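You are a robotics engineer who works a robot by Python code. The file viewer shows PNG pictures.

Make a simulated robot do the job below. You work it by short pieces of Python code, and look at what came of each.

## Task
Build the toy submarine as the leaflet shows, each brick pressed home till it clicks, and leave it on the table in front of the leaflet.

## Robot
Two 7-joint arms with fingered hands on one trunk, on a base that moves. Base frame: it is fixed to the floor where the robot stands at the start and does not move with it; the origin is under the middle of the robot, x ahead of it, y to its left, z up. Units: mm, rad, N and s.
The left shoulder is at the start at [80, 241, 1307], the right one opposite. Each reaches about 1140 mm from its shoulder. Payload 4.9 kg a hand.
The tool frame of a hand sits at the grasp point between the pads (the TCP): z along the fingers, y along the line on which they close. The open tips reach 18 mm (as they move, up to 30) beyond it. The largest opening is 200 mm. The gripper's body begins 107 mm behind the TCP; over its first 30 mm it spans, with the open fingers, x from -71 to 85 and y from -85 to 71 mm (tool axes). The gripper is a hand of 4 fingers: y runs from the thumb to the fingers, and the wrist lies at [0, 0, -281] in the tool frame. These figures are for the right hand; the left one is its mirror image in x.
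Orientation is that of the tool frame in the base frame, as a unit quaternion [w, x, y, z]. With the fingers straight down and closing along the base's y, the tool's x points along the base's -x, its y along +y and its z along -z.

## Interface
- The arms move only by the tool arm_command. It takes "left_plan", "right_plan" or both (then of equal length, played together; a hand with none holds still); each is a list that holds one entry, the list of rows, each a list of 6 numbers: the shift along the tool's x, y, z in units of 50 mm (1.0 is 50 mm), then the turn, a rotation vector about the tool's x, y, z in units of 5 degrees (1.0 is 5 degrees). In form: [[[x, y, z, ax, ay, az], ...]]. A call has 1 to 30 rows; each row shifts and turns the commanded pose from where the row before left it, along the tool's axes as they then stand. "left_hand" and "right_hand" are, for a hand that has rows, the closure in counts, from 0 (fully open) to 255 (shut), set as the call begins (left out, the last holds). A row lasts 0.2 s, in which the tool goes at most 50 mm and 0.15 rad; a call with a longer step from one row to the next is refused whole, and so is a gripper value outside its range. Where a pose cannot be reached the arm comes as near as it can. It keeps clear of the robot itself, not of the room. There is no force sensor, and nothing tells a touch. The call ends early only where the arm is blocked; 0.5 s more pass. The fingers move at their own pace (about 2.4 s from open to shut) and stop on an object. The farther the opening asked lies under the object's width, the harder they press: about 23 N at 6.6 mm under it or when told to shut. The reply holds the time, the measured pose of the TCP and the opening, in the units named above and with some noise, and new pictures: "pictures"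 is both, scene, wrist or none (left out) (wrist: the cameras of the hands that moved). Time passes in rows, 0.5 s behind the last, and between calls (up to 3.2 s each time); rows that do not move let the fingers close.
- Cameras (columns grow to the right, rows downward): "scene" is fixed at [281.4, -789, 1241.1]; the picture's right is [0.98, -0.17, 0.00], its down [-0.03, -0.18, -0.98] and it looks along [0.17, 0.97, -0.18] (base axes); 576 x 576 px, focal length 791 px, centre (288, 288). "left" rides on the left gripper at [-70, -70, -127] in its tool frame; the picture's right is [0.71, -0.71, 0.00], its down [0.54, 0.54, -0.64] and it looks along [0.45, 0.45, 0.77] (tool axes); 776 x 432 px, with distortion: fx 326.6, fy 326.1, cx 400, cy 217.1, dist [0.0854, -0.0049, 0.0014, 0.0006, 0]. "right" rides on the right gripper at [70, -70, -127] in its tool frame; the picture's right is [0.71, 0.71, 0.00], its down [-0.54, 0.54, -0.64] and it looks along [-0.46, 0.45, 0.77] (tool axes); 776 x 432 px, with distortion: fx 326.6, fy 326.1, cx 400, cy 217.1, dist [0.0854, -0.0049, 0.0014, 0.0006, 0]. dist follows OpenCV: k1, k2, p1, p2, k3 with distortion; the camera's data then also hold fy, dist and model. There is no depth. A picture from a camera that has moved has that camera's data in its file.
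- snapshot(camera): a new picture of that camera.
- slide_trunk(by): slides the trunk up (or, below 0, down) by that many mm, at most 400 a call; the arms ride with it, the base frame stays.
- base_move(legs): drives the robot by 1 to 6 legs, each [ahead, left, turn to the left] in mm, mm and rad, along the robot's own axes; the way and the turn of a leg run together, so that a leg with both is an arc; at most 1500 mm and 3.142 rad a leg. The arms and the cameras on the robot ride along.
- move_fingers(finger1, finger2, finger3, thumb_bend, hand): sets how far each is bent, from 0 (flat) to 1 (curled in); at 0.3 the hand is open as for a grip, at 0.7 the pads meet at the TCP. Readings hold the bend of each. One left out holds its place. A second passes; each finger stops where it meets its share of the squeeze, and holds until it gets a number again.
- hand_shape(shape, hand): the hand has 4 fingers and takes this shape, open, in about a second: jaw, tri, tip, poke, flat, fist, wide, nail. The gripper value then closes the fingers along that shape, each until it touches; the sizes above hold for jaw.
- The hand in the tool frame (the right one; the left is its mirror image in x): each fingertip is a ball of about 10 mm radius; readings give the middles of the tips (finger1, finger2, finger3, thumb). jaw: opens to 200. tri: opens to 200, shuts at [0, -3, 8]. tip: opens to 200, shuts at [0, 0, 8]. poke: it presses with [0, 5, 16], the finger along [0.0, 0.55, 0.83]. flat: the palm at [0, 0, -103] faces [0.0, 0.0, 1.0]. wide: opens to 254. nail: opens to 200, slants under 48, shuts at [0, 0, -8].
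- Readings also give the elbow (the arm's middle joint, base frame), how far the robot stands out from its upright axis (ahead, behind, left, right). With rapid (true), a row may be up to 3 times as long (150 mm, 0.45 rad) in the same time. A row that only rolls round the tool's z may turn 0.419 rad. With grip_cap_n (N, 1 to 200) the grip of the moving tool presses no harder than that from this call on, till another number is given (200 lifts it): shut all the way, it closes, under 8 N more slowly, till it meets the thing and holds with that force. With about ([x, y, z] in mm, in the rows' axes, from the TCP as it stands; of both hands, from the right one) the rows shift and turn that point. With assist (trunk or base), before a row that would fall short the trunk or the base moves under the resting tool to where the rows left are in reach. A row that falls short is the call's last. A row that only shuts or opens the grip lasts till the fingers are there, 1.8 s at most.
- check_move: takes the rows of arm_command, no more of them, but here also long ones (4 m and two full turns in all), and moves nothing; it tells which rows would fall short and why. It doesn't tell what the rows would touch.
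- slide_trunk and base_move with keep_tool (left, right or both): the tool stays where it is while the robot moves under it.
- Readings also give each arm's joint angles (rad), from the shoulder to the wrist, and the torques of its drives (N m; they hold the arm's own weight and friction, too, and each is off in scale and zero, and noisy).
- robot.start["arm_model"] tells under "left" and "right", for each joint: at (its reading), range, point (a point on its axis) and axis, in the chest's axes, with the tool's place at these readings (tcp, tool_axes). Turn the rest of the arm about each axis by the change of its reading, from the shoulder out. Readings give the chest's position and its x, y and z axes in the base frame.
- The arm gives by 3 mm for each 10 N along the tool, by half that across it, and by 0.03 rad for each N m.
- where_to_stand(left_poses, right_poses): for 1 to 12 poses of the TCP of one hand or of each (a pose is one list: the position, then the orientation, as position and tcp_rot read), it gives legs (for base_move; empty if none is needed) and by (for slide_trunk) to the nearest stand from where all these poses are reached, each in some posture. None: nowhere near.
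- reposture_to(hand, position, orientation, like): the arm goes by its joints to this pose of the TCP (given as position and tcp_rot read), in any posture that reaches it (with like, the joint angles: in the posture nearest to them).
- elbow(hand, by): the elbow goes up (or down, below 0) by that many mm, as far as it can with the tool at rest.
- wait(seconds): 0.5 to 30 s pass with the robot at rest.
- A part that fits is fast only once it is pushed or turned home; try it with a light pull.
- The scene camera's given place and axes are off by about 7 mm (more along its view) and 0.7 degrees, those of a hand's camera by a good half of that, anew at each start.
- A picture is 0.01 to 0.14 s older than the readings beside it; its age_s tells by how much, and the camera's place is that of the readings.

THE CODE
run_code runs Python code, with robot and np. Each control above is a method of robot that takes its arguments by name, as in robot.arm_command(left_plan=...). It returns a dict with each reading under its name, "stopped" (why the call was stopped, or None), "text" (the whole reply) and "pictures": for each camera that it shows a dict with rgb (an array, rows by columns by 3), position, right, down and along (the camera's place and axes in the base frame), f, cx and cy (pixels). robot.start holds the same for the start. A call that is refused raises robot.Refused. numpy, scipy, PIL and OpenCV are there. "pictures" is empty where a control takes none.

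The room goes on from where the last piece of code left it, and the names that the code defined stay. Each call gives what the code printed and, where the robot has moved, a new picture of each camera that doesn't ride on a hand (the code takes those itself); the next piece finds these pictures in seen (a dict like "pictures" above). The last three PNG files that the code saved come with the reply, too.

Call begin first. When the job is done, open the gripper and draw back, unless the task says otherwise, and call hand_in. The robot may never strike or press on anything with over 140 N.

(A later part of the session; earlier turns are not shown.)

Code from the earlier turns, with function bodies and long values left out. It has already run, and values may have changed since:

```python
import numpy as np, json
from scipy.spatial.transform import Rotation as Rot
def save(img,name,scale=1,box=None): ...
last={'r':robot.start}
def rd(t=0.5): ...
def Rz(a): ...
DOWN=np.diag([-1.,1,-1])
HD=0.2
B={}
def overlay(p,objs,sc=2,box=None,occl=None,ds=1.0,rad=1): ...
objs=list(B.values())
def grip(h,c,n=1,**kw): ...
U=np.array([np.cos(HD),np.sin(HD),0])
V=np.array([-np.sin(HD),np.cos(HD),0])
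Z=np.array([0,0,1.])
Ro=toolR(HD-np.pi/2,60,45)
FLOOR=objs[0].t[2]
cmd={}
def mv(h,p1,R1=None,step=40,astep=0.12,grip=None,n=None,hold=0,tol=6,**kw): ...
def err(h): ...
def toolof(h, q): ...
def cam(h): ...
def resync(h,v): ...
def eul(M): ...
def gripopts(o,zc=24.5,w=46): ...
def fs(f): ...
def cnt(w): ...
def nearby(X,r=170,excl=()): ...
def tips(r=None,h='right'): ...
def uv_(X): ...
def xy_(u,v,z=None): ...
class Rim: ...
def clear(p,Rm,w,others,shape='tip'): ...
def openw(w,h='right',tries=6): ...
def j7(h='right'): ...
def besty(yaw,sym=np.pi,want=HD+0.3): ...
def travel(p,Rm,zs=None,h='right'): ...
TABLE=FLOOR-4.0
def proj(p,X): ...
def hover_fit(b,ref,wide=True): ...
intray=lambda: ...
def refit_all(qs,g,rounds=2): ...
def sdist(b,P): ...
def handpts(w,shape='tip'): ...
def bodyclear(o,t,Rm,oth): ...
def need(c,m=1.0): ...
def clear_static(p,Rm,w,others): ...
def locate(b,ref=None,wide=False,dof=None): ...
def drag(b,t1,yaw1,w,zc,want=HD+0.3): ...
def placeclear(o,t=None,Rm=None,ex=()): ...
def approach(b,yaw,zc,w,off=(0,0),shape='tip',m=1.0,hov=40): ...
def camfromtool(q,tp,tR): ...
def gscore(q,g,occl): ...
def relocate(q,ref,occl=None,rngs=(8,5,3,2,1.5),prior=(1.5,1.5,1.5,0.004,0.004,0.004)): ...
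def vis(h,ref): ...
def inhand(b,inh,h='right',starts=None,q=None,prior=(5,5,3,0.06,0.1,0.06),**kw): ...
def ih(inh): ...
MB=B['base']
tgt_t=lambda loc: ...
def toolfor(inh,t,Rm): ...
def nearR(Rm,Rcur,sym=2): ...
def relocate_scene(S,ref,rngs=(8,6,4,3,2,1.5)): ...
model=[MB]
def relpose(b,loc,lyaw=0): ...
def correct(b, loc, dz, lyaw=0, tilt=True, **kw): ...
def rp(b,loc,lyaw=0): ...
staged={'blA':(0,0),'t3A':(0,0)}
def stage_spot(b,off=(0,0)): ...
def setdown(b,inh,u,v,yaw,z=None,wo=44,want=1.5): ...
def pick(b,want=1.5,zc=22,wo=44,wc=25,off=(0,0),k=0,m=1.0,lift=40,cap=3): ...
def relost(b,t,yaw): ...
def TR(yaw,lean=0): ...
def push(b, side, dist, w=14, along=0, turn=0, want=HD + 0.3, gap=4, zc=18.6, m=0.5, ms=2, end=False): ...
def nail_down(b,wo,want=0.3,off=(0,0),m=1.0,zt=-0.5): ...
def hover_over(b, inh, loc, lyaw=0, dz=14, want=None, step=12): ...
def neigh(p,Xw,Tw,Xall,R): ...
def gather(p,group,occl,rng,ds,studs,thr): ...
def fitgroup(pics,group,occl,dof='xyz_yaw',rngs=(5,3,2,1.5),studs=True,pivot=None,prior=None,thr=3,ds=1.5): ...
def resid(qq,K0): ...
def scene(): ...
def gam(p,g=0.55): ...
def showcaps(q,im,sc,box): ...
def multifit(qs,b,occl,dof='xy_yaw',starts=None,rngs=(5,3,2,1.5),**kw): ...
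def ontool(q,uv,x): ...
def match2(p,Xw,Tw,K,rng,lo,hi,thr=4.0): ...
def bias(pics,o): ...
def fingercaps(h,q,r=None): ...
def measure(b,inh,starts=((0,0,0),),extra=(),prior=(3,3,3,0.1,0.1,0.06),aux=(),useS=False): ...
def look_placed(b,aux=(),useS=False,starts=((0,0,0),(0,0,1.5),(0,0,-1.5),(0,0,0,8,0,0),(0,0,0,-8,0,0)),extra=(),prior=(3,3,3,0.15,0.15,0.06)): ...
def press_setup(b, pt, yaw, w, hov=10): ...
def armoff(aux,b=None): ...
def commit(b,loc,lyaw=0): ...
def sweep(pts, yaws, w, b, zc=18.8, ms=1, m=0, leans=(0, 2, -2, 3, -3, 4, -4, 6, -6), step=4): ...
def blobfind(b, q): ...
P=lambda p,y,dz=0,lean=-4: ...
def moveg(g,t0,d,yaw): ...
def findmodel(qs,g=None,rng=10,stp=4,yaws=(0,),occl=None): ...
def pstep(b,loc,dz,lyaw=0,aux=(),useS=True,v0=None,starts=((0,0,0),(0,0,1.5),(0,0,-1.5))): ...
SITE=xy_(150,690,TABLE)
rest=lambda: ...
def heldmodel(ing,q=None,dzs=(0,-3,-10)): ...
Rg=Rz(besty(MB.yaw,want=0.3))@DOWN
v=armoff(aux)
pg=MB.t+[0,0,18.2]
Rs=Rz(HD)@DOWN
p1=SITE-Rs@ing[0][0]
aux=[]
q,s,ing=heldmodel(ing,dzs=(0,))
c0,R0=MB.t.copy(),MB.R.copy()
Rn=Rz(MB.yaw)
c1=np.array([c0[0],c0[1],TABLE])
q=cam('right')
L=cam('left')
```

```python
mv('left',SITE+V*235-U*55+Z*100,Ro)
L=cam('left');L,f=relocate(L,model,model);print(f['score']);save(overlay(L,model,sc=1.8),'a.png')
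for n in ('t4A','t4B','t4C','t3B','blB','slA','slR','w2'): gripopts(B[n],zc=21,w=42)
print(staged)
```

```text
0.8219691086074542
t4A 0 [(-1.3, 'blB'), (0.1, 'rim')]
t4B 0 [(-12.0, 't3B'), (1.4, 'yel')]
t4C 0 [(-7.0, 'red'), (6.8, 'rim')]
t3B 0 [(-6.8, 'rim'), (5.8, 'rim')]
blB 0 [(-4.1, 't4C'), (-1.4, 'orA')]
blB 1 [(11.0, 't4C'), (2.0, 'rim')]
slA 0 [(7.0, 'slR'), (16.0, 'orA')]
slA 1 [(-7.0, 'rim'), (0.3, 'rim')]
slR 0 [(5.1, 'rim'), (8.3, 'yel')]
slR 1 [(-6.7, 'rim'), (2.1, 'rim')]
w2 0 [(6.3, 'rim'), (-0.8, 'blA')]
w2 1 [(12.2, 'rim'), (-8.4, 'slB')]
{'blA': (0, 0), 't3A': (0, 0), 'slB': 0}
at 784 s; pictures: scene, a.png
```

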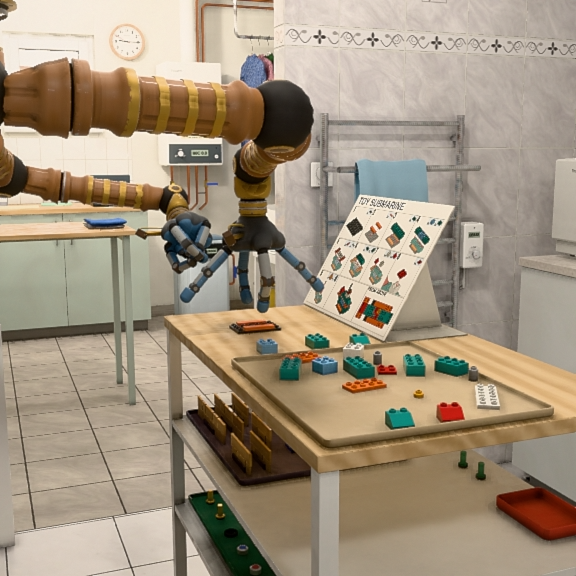

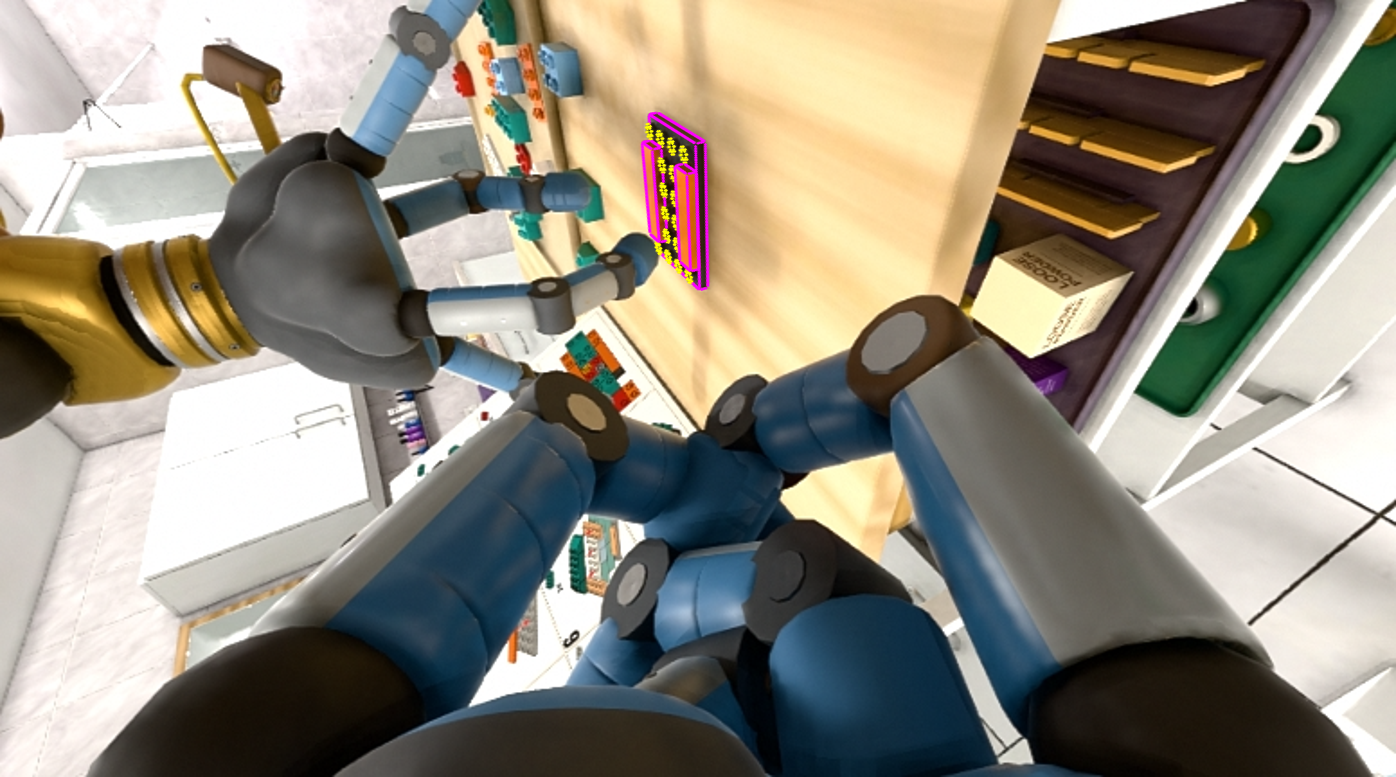

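```python
def gpose(b,yaw,zc,lean=0,off=(0,0)):
    Rm=TR(yaw,lean);return b.t+b.R@[off[0],off[1],0]+[0,0,zc-8]-Rm@[0,0,8],Rm
def gsearch(b,zc=21,gap=10,ks=(0,1),offs=((0,0),)):
    oth=[o for o in objs if o is not b]
    for k in ks:
      for off in offs:
        w=(b.ny if k==0 else b.nx)*16+gap;r=[]
        for lean in(0,2,-2,4,-4,6,-6):
            c=clear(*gpose(b,b.yaw+k*np.pi/2,zc,lean,off),w,oth);r.append((c[1][0],lean,c))
        print(b.name,'k',k,'off',off,'yaw %.2f'%(b.yaw+k*np.pi/2),r[0][2],'best lean',max(r)[1:])
for n in ('t4A','t4B','t4C','t3B','blB'): gsearch(B[n])
```

```text
t4A k 0 off (0, 0) yaw 1.31 [(-1.3, 'blB'), (0.1, 'rim')] best lean (-2, [(-1.1, 'blB'), (4.5, 'rim')])
t4A k 1 off (0, 0) yaw 2.88 [(1.2, 'orB'), (-12.0, 't4C')] best lean (6, [(0.9, 'orB'), (-1.0, 't4C')])
t4B k 0 off (0, 0) yaw 1.34 [(-12.0, 't3B'), (1.4, 'yel')] best lean (6, [(-12.0, 't3B'), (10.7, 'rim')])
t4B k 1 off (0, 0) yaw 2.92 [(26.2, 'red'), (-8.1, 'blB')] best lean (-6, [(26.2, 'red'), (0.4, 't4C')])
t4C k 0 off (0, 0) yaw 1.71 [(-7.0, 'red'), (6.8, 'rim')] best lean (-6, [(-7.0, 'red'), (15.0, 'w2')])
t4C k 1 off (0, 0) yaw 3.29 [(-0.7, 'orA'), (-10.2, 't4A')] best lean (-6, [(-0.7, 'orA'), (-4.1, 't4B')])
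t3B k 0 off (0, 0) yaw 2.09 [(-6.8, 'rim'), (5.8, 'rim')] best lean (6, [(-6.8, 'rim'), (16.2, 'rim')])
t3B k 1 off (0, 0) yaw 3.66 [(-7.8, 'gA'), (10.2, 'orA')] best lean (-6, [(-6.9, 'gA'), (22.3, 'orA')])
blB k 0 off (0, 0) yaw 2.00 [(-4.1, 't4C'), (-1.4, 'orA')] best lean (0, [(-4.1, 't4C'), (-1.4, 'orA')])
blB k 1 off (0, 0) yaw 3.57 [(11.0, 't4C'), (2.0, 'rim')] best lean (-2, [(10.6, 't4C'), (5.5, 'gB')])
at 784 s; pictures: none, as the robot has not moved
```

```python
def pick2(b,k=0,lean=0,want=1.5,zc=21,gap=11,under=11,off=(0,0),m=0.8,lift=32,cap=3,ex=()):
    # lean is given for the yaw b.yaw+k*90 deg
    W=(b.ny if k==0 else b.nx)*16;wo=W+gap
    y0=b.yaw+k*np.pi/2;y=besty(y0,want=want);dk=y-b.yaw
    if int(round((y-y0)/np.pi))%2: lean=-lean
    oth=[o for o in objs if o is not b and o.name not in ex];G=lambda dz=0:gpose(b,b.yaw+dk,zc+dz,lean,off)
    travel(*G(38),zs=max(cmd['right'][0][2],FLOOR+85))
    if last['r']['right_shape']!='tip': last['r']=robot.hand_shape(shape='tip',hand='right')
    openw(wo);ref=nearby(b.t,220,[b]);q,f,v=locate(b,ref);print('approach',b.name,fs(f),'arm',v);resync('right',v)
    if f['score']<0.25: save(overlay(q,ref+[b]),'a.png');raise RuntimeError('poor fit')
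    mv('right',*G(22),step=12);q,f,v=locate(b,ref);resync('right',v*[1,1,1,0,0,0])
    c=clear(*G(),wo,oth);print('clear',c,v);need(c,m)
    t=np.array(last['r']['right_fingertips'])
    if abs(t[1,1]-t[3,1]-20-wo)>5: raise RuntimeError('opening '+tips())
    mv('right',*G(10),step=7);pg,Rg=G();mv('right',pg,Rg,step=5)
    inh=(Rg.T@(b.t-pg),Rg.T@b.R)
    grip('right',cnt(W-under),2,grip_cap_n=cap);t1=tips();rd();rd();print('closed',t1,'\n      ',tips())
    mv('right',pg+[0,0,10],step=4);mv('right',pg+[0,0,lift],step=8)
    q,f,inh=inhand(b,inh,prior=(5,5,3,0.15,0.15,0.06));print('held',inh[0],np.degrees(Rot.from_matrix(b.R@Rz(-b.yaw)).as_rotvec()),'score %.2f'%f['score'],tips())
    save(overlay(q,[b],sc=1.8),'a.png')
    if f['score']<0.3: raise RuntimeError('not held?')
    return q,inh
def upright(b,inh,t,yaw):
    # tool pose that puts the held part upright at t, yaw
    Rm=Rz(yaw)@inh[1].T;return t-Rm@inh[0],Rm
def setdown2(b,inh,u,v,yaw,z,wo):
    cur=cmd['right'][1]@inh[1];cy=np.arctan2(cur[1,0],cur[0,0]);yaw=besty(yaw,np.pi,cy)
    p,Rm=upright(b,inh,xy_(u,v,z),yaw);p0=cmd['right'][0];zs=max(p0[2],p[2]+32)
    mv('right',[p0[0],p0[1],zs],step=10);mv('right',[p[0],p[1],zs],Rm,step=22,astep=0.1);mv('right',p+[0,0,10],step=8)
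    q=cam('right');ref=[o for o in nearby(p,260,[b])]
    if len(ref)>=2:
        q,f0=relocate(q,ref,objs);tp,tR=toolof('right',q);resync('right',np.concatenate([tp-cmd['right'][0],[0,0,0]]))
    mv('right',p+[0,0,-0.2],step=3.5)
    openw(wo);mv('right',cmd['right'][0]+[0,0,35],step=12)
    b.t=xy_(u,v,z);b.R=Rz(yaw);q,f,v=locate(b);print('set',b.name,fs(f),uv_(b.t));return q
b=B['blB'];q,inh=pick2(b,k=1,lean=-2,want=0.4)
q=setdown2(b,inh,75,110,HD+np.pi/2,FLOOR,44);save(overlay(q,objs,sc=1.8),'b.png')
```

```text
approach blB d [0.06 0.09 0.  ] rot [ 0.    0.   -0.49] n 164 med 0.13 sc 0.64 sd [0.08 0.09 0.   0.   0.   0.35] arm [-0.06  1.62 -1.59 -0.07 -0.36 -0.05]
clear [(10.7, 't4C'), (5.1, 'gB')] [-0.11 -0.22  0.99 -0.04  0.09 -0.05]
closed 796.5 w28.5 | 22.9,7.3  -22.6,8.9 | side 134,-3 -138,-6 
       797.5 w28.5 | 22.9,7.3  -22.6,8.9 | side 132,-3 -132,-3
held [-0.62 -0.43 21.  ] [-0.67  0.05 -0.  ] score 0.62 799.7 w28.5 | 22.9,7.3  -22.6,8.9 | side 132,-2 -132,-3
set blB d [ 0.75 -0.63  0.  ] rot [ 0.    0.   -0.21] n 164 med 0.15 sc 0.63 sd [0.08 0.09 0.   0.   0.   0.36] [ 75.61 109.23]
at 809 s; pictures: scene, a.png, b.png
```

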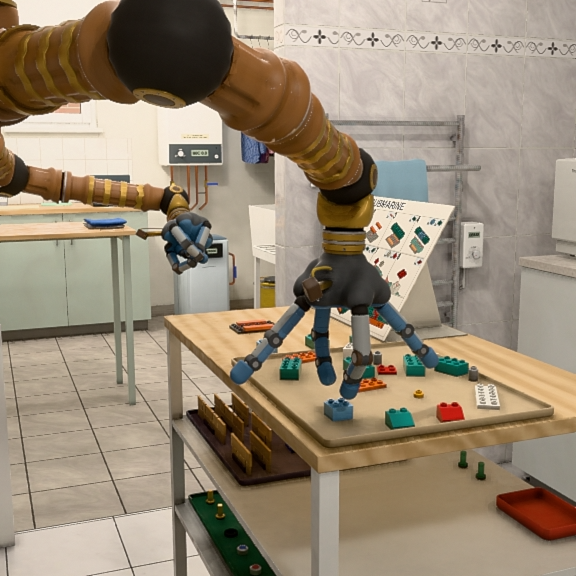

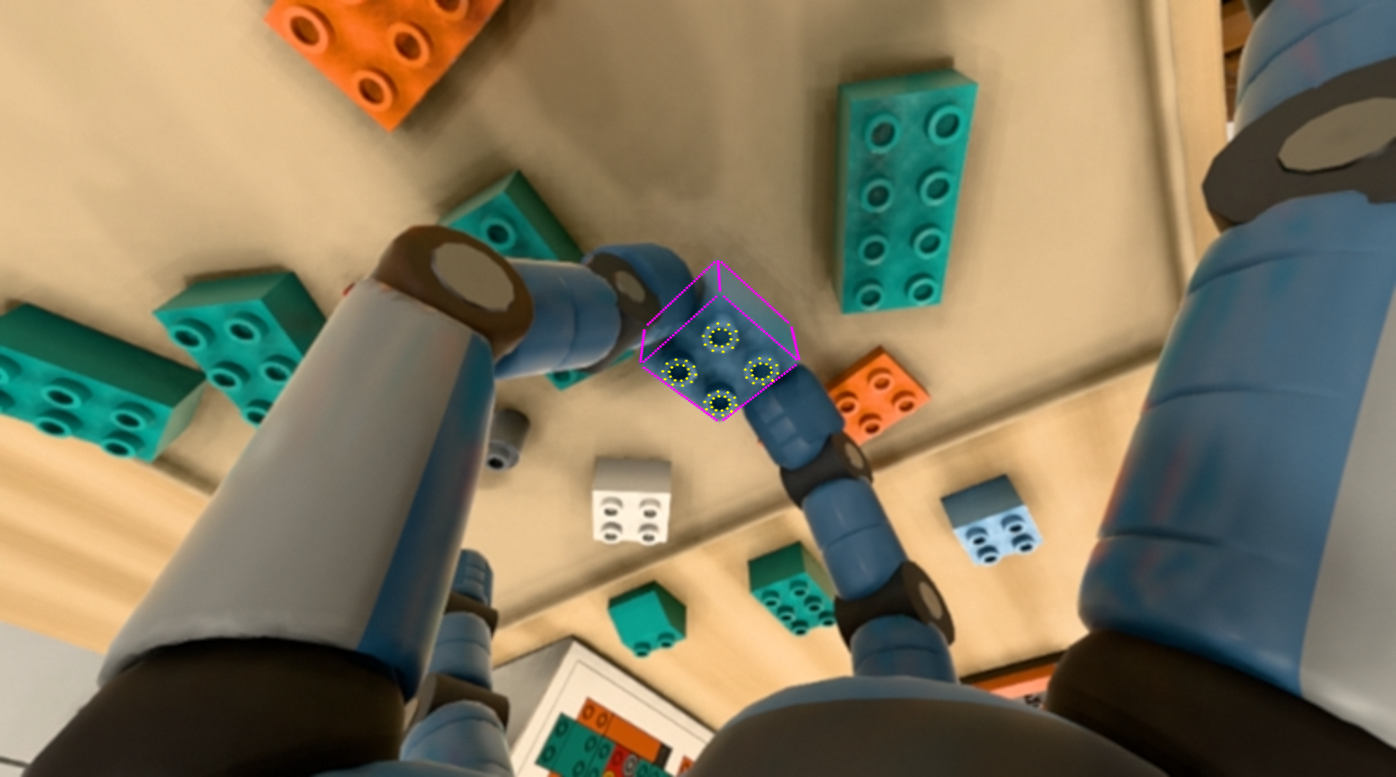

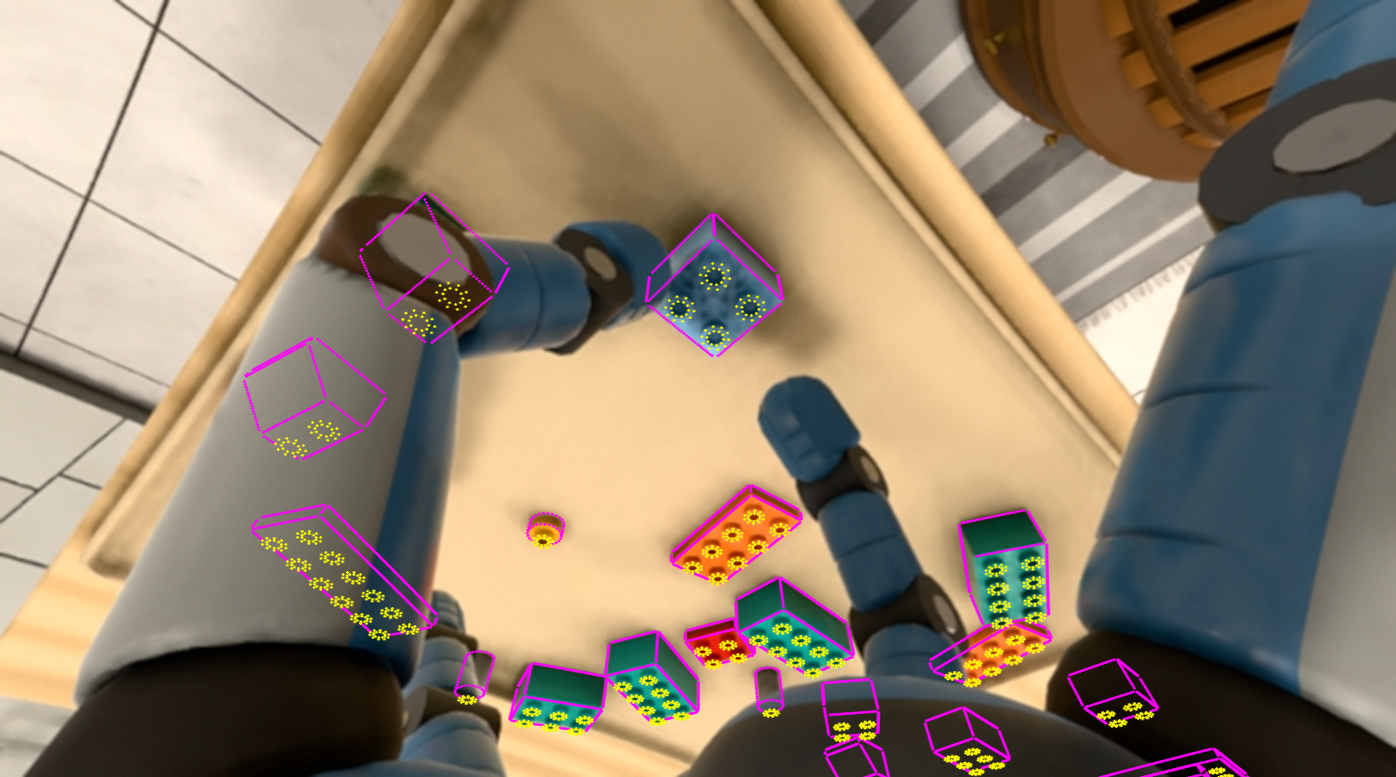

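```python
gsearch(B['t4A']);gsearch(B['t4B'],zc=23,ks=(1,));
b=B['t4B'];oth=[o for o in objs if o is not b]
for ln in(-4,-5,-6):
  for zc in (23,24): print(ln,zc,clear(*gpose(b,b.yaw+np.pi/2,zc,ln),75,oth))
```

```text
t4A k 0 off (0, 0) yaw 1.31 [(25.3, 'rim'), (0.1, 'rim')] best lean (-2, [(25.2, 'rim'), (4.5, 'rim')])
t4A k 1 off (0, 0) yaw 2.88 [(1.2, 'orB'), (-12.0, 't4C')] best lean (6, [(0.9, 'orB'), (-1.0, 't4C')])
t4B k 1 off (0, 0) yaw 2.92 [(26.4, 'red'), (-4.7, 't4C')] best lean (-6, [(26.4, 'red'), (2.2, 't4C')])
-4 23 [(26.7, 'red'), (-1.3, 't4C')]
-4 24 [(26.9, 'red'), (-0.4, 't4C')]
-5 23 [(26.7, 'red'), (0.4, 't4C')]
-5 24 [(26.9, 'red'), (1.3, 't4C')]
-6 23 [(26.7, 'red'), (2.2, 't4C')]
-6 24 [(26.9, 'red'), (3.2, 't4C')]
at 809 s; pictures: none, as the robot has not moved
```

```python
q,inh=pick2(b,k=1,lean=-5,want=0.2,zc=23.5,m=0.2)
```

```text
approach t4B d [-0.02  0.1   0.  ] rot [0.   0.   0.08] n 318 med 0.11 sc 0.67 sd [0.05 0.07 0.   0.   0.   0.16] arm [-0.15 -1.16  0.44  0.31 -0.07  0.18]
clear [(26.8, 'red'), (0.9, 't4C')] [-0.37  0.92 -0.64 -0.22  0.08  0.11]
closed 819.1 w59.1 | 38.9,8.3  -40.3,7.8 | side 132,-3 -132,-2 
       820.1 w59.1 | 38.9,8.3  -40.3,7.8 | side 132,-3 -132,-2
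held [-0.82 -0.97 23.34] [ 0.23 -0.31 -0.  ] score 0.66 822.3 w59.1 | 38.9,8.3  -40.3,7.8 | side 132,-3 -132,-2
at 822 s; pictures: scene, a.png
```

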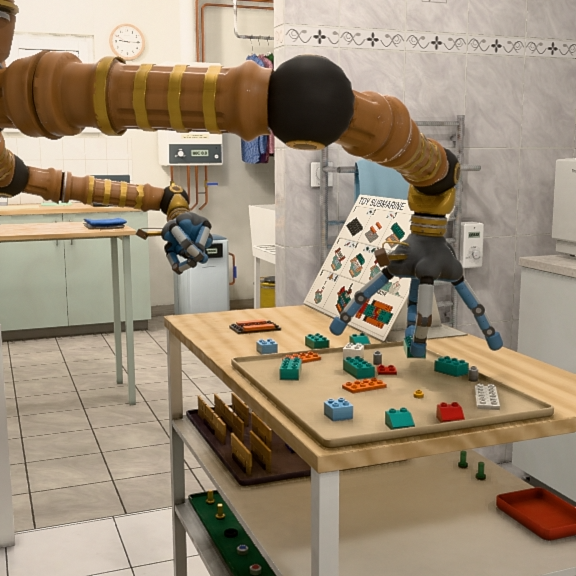

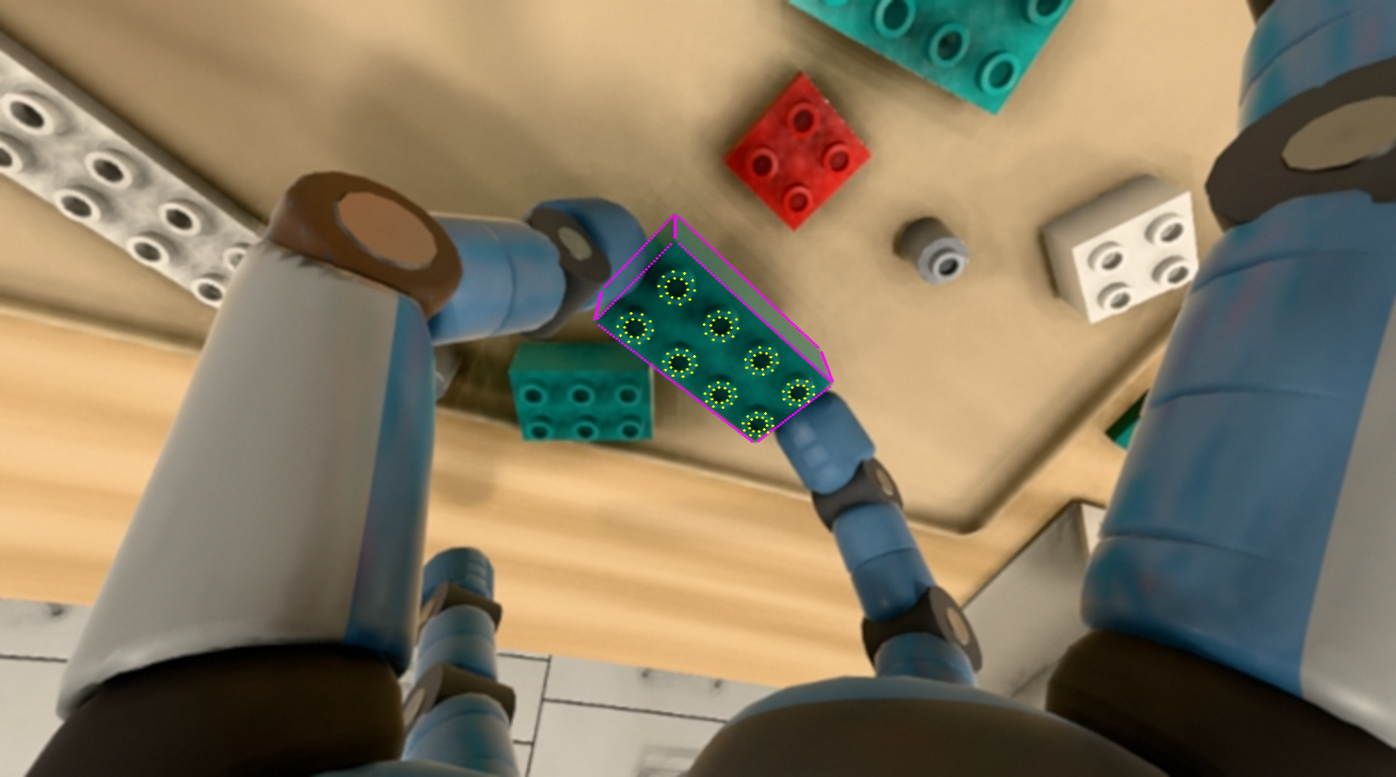

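```python
def mtop(): return max(o.t[2]+(19.2 if o.tall in(3,True) or o.tall>10 else 6.4) for o in model)+4
print([(o.name,o.tall,o.kind) for o in objs])
def carry(b,inh,loc,lyaw=0,want=0.6,dz=14,step=20,clr=14):
    p0,R0=cmd['right'];ty=np.arctan2(-R0[1,0],-R0[0,0]);cur=R0@inh[1];ry=np.arctan2(cur[1,0],cur[0,0])
    sym=2*np.pi if b.kind=='slope' else np.pi
    t=besty(MB.yaw+lyaw-ry+ty,sym,want) if b.kind!='round' else want
    p,Rm=upright(b,inh,tgt_t(loc)+[0,0,dz],t-ty+ry)
    zb=max(FLOOR+34,tgt_t(loc)[2]+dz+8,mtop()+clr);zs=max(p0[2],p[2]+zb-(tgt_t(loc)[2]+dz),FLOOR+55)
    if zs>p0[2]+1: mv('right',[p0[0],p0[1],zs],step=10)
    w=xy_(min(170,uv_(p0)[0]),470,zs);print('tool yaw %.2f -> %.2f'%(ty,t))
    if uv_(p0)[1]<450:
        mid=Rz((t-ty)/2)@R0
        mv('right',w,mid,step=step,astep=0.09)
    mv('right',[p[0],p[1],zs],Rm,step=step,astep=0.09);mv('right',p,step=8)
def views(b=None,useL=True,follow=False):
    oc=model+([b] if b is not None and b not in model else []);mdl=[o for o in model if o is not b]
    q=cam('right')
    if follow:
        s=findmodel([q],mdl,rng=3,stp=3,occl=oc);print('follow',s)
    q,f0=relocate(q,mdl,oc);qs=[q]
    if useL:
        L=cam('left');L['caps']=np.vstack([L['caps'],q['caps']]);L,f1=relocate(L,mdl,oc);L['w']=0.7;last['L']=L
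        if f1['score']>0.3: qs.append(L)
    tp,tR=toolof('right',q);v=np.concatenate([tp-cmd['right'][0],np.degrees(Rot.from_matrix(tR@cmd['right'][1].T).as_rotvec())])
    last['ms']=(round(f0['score'],2),round(f1['score'],2) if useL else None)
    return qs,oc,tp,tR,v
def meas2(b,inh,loc,lyaw=0,starts=((0,0,0),),prior=(3,3,3,0.1,0.1,0.06),useL=True,follow=False):
    p,Rm=cmd['right'];b.t=p+Rm@inh[0];b.R=Rm@inh[1]
    qs,oc,tp,tR,v=views(b,useL,follow);b.t=tp+tR@inh[0];b.R=tR@inh[1]
    f=multifit(qs,b,oc,'all',starts=[tR@np.array(s,float) for s in starts],prior=prior,rngs=(4,2.5,1.5,1.5))
    inh=(tR.T@(b.t-tp),tR.T@b.R);print(rp(b,loc,lyaw),'| inh',inh[0],'arm',v[:3],'sc %.2f'%f['score'],last['ms'],'w%.1f'%last['r']['right_width'])
    last['qs']=qs;return inh,v
def show(b=None,box=(250,50,560,310),sc=3.6):
    oc=model+([b] if b is not None and b not in model else []);qs=last['qs']
    save(overlay(qs[0],oc,sc=sc,box=box),'a.png')
    L=last.get('L')
    if L is not None:
        c=proj(L,[MB.t+[0,0,45]])[0];save(np.rot90(overlay(L,oc,sc=5,box=(c[0]-75,c[1]-95,c[0]+75,c[1]+95)),-1),'b.png')
```

```text
[('slA', 1, 'slope'), ('slR', 1, 'slope'), ('slB', 1, 'slope'), ('base', 0, 'box'), ('blA', 1, 'box'), ('t3A', 1, 'box'), ('tiA', 0, 'tile'), ('tiB', 0, 'tile'), ('w6', 0, 'box'), ('yel', 0, 'round'), ('orA', 0, 'box'), ('orB', 0, 'box'), ('t4A', 1, 'box'), ('t4B', 1, 'box'), ('t4C', 1, 'box'), ('blB', 1, 'box'), ('red', 0, 'box'), ('gA', 1, 'round'), ('gB', 1, 'round'), ('t3B', 1, 'box'), ('w2', 1, 'box')]
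at 822 s; pictures: none, as the robot has not moved
```

```python
def mtop(): return max(o.t[2]+(19.2 if o.tall else 6.4) for o in model)+4
loc=[-32,0,6.4]
carry(b,inh,loc,0,want=1.5,dz=14)
inh,v=meas2(b,inh,loc,follow=True);resync('right',v);show(b)
```

```text
tool yaw -0.23 -> 1.77
follow (np.float64(0.5522553753373667), array([3.02, 2.33, 0.  ]))
rel [-1.79 -0.11 13.97] ang [-0.09  0.   -0.3 ] | inh [-0.55 -1.42 22.41] arm [ 0.85  2.03 -0.99] sc 0.61 (np.float64(0.6), np.float64(0.65)) w59.8
at 831 s; pictures: scene, a.png, b.png
```

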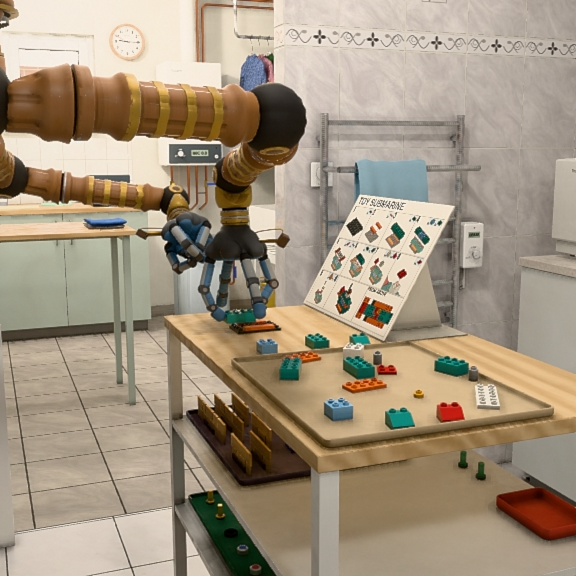

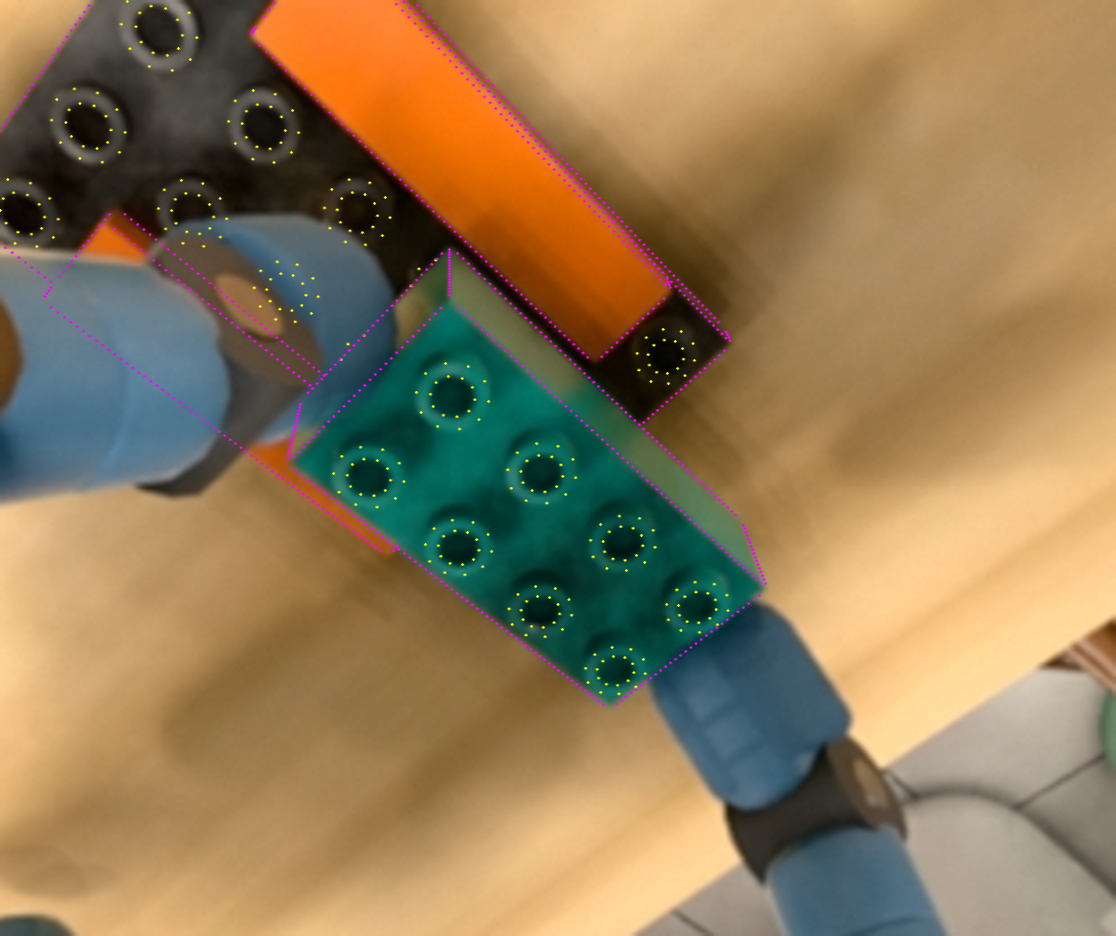

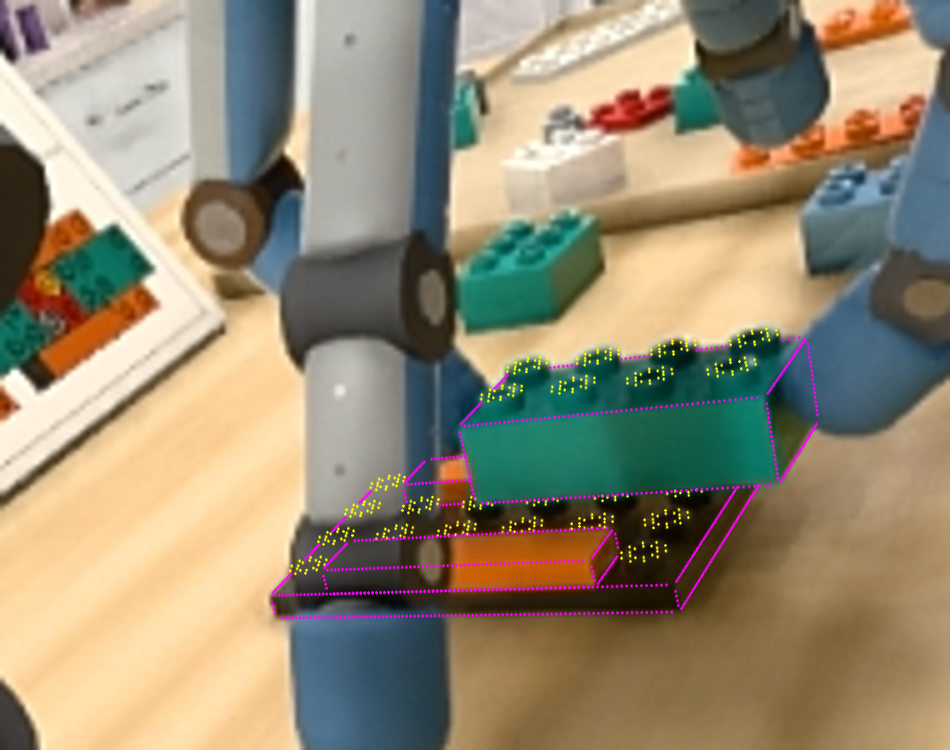

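```python
correct(b,loc,8,step=3);inh,v=meas2(b,inh,loc);resync('right',v)
correct(b,loc,7,step=2,tilt=False);inh,v=meas2(b,inh,loc);resync('right',v)
d,a=relpose(b,loc)
if np.hypot(*d[:2])<0.6 and abs(a[2])<0.6:
    correct(b,loc,4.5,step=1.5,tilt=False);inh,v=meas2(b,inh,loc)
    mv('right',cmd['right'][0]-[0,0,1.8]);inh,v=meas2(b,inh,loc)
show(b)
```

```text
rel [ 0.16 -0.73  7.1 ] ang [0.03 0.18 0.14] | inh [-0.64 -1.29 22.52] arm [ 0.46 -0.69 -0.78] sc 0.58 (np.float64(0.6), np.float64(0.65)) w59.8
rel [0.15 0.23 7.63] ang [0.04 0.22 0.2 ] | inh [-0.72 -1.32 22.48] arm [0.12 0.27 0.59] sc 0.55 (np.float64(0.55), np.float64(0.65)) w59.8
rel [0.1  1.51 5.45] ang [ 4.87 -0.11 -0.13] | inh [-2.05 -0.8  22.2 ] arm [0.54 0.28 0.81] sc 0.55 (np.float64(0.57), np.float64(0.68)) w57.8
rel [0.11 1.51 5.45] ang [ 4.9  -0.04 -0.11] | inh [-1.97 -0.78 21.66] arm [0.55 0.31 2.06] sc 0.56 (np.float64(0.58), np.float64(0.62)) w57.8
at 834 s; pictures: scene, a.png, b.png
```

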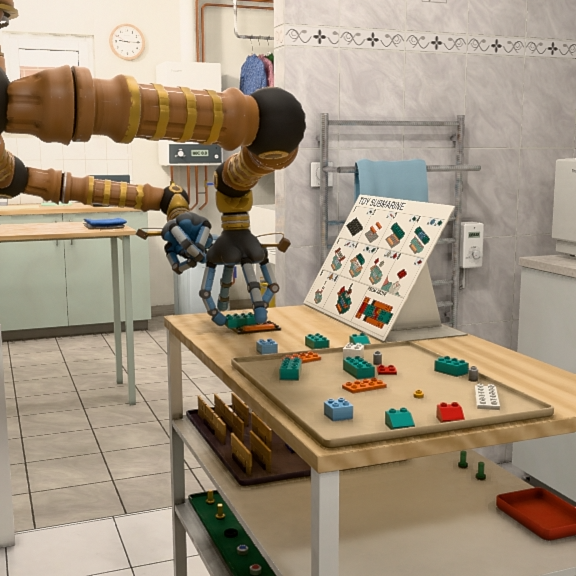

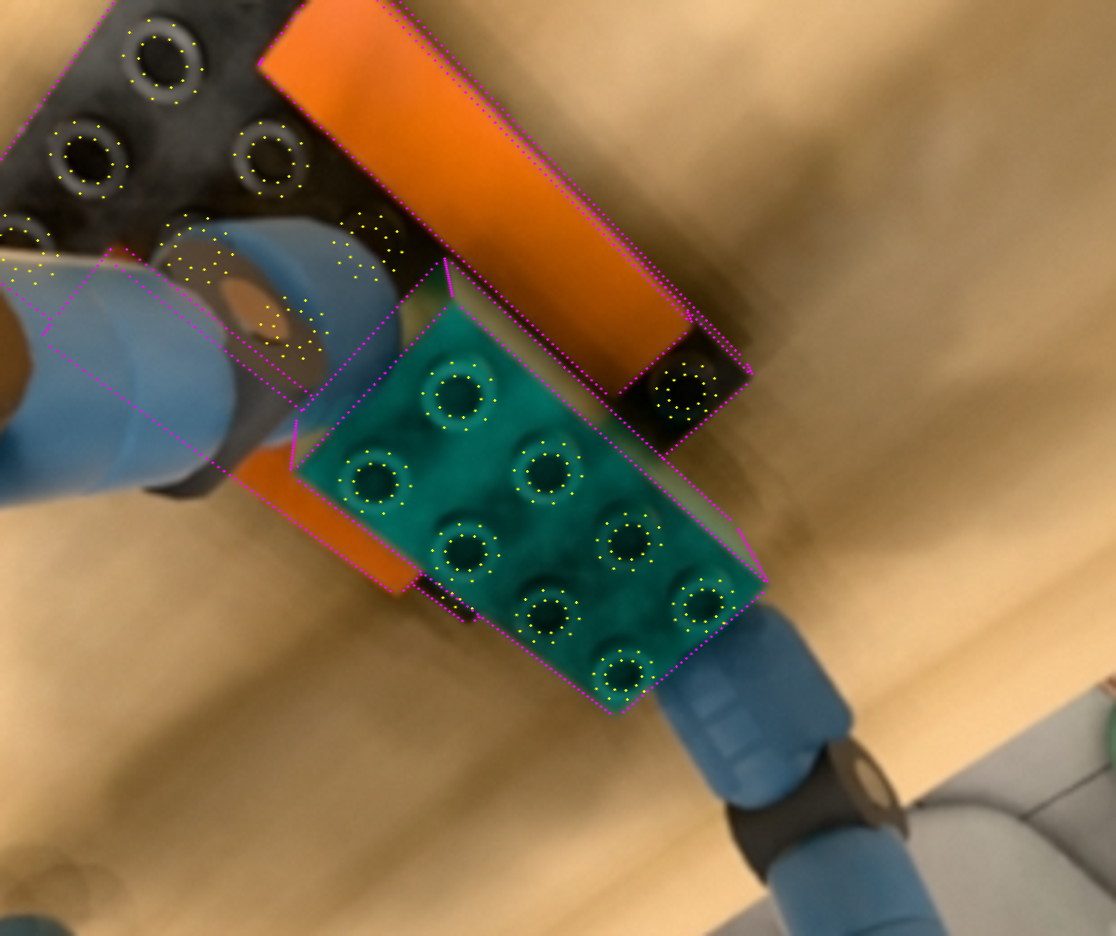

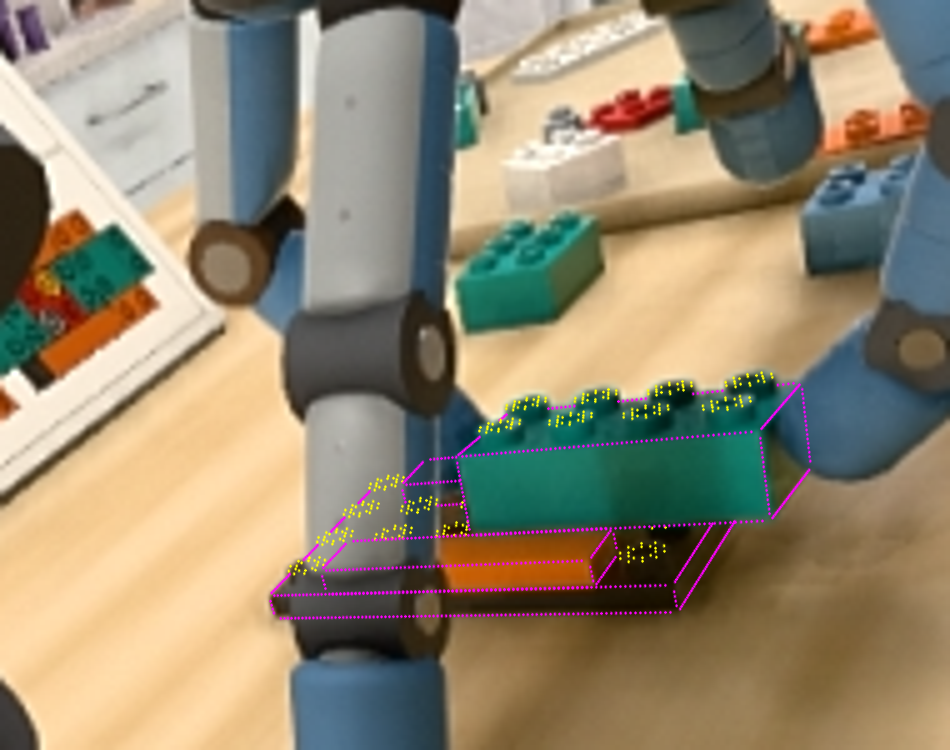

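```python
mv('right',cmd['right'][0]+[0,0,2.0]);mv('right',cmd['right'][0]+MB.R@[0,-1.7,0],step=1)
inh,v=meas2(b,inh,loc)
mv('right',cmd['right'][0]-[0,0,2.0],step=1);inh,v=meas2(b,inh,loc);show(b)
```

```text
rel [-1.25 -0.27  4.38] ang [ 1.65 -0.43 -0.22] | inh [-1.18 -0.48 22.74] arm [-0.66  0.9  -0.01] sc 0.57 (np.float64(0.58), np.float64(0.65)) w57.2
rel [-1.3  -0.18  4.16] ang [-0.15 -0.36 -0.19] | inh [-0.54 -0.27 22.26] arm [-0.62  1.62  1.24] sc 0.59 (np.float64(0.57), np.float64(0.68)) w57.4
at 837 s; pictures: scene, a.png, b.png
```

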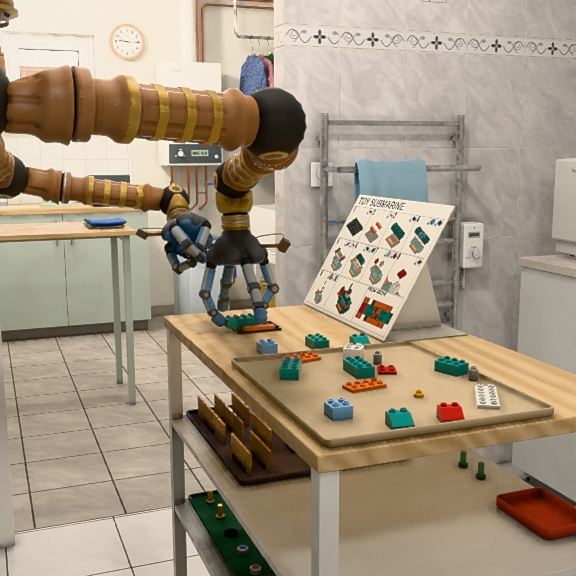

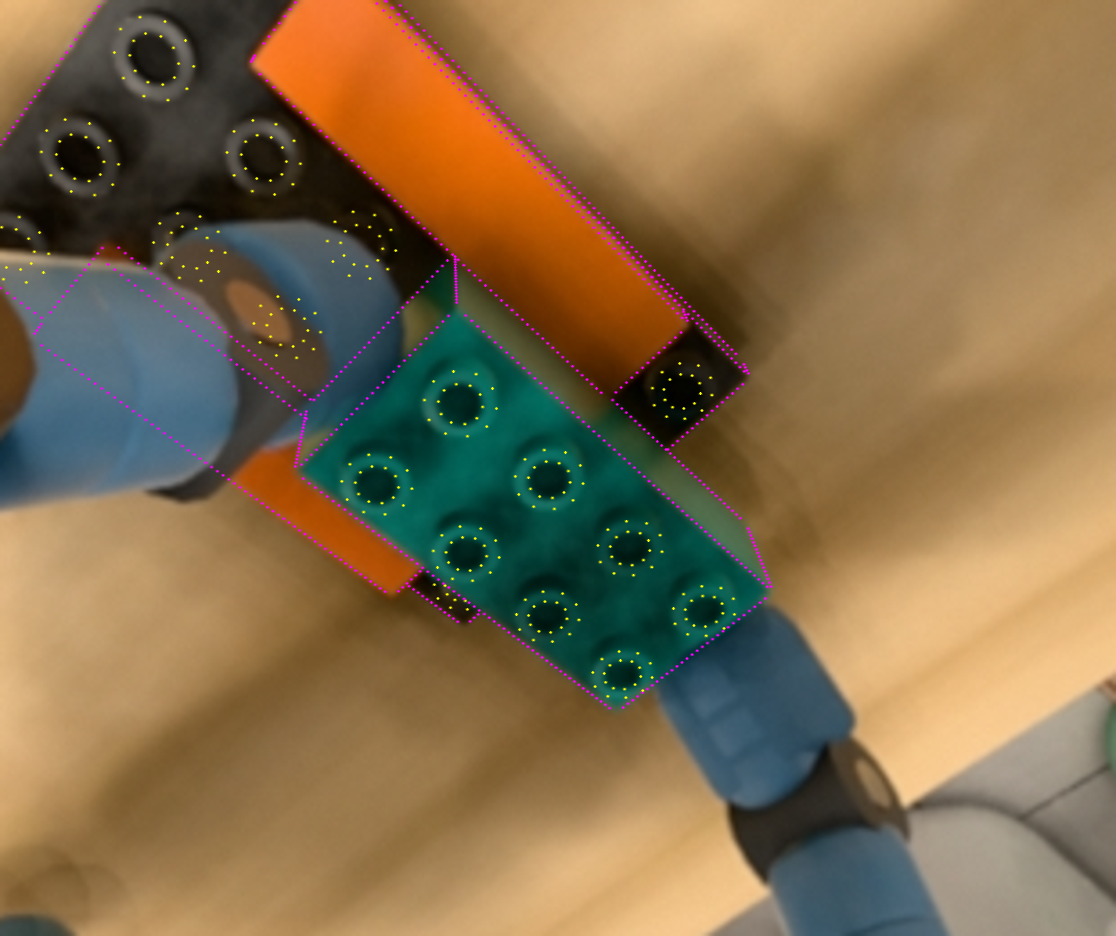

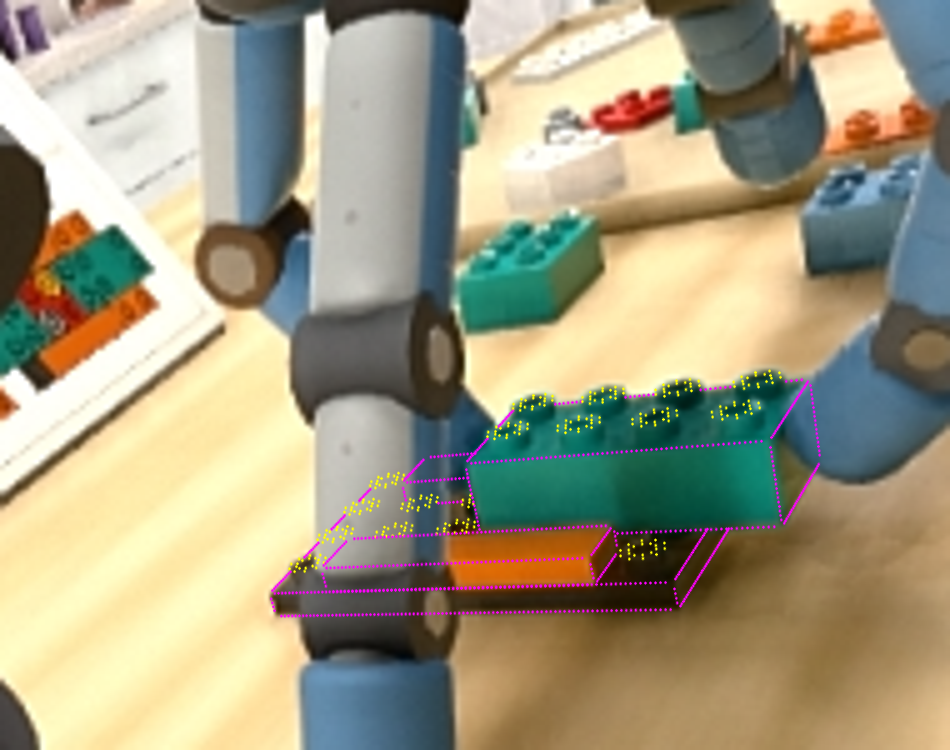

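```python
mv('right',cmd['right'][0]+[0,0,1.8]);mv('right',cmd['right'][0]+MB.R@[1.3,0.6,0],step=1)
inh,v=meas2(b,inh,loc)
d,a=relpose(b,loc)
if abs(d[0])>0.35: mv('right',cmd['right'][0]+MB.R@[-d[0],0,0]);inh,v=meas2(b,inh,loc)
mv('right',cmd['right'][0]-[0,0,2.3],step=1);inh,v=meas2(b,inh,loc);show(b)
```

```text
rel [0.23 0.23 4.51] ang [ 1.16 -0.13 -0.13] | inh [-0.99 -0.36 22.87] arm [-0.31  1.07  0.44] sc 0.57 (np.float64(0.59), np.float64(0.65)) w57.3
rel [0.01 0.12 3.49] ang [ 0.36 -0.46 -0.13] | inh [-0.65 -0.52 22.27] arm [-0.79  1.16  1.08] sc 0.57 (np.float64(0.59), np.float64(0.68)) w57.4
at 839 s; pictures: scene, a.png, b.png
```

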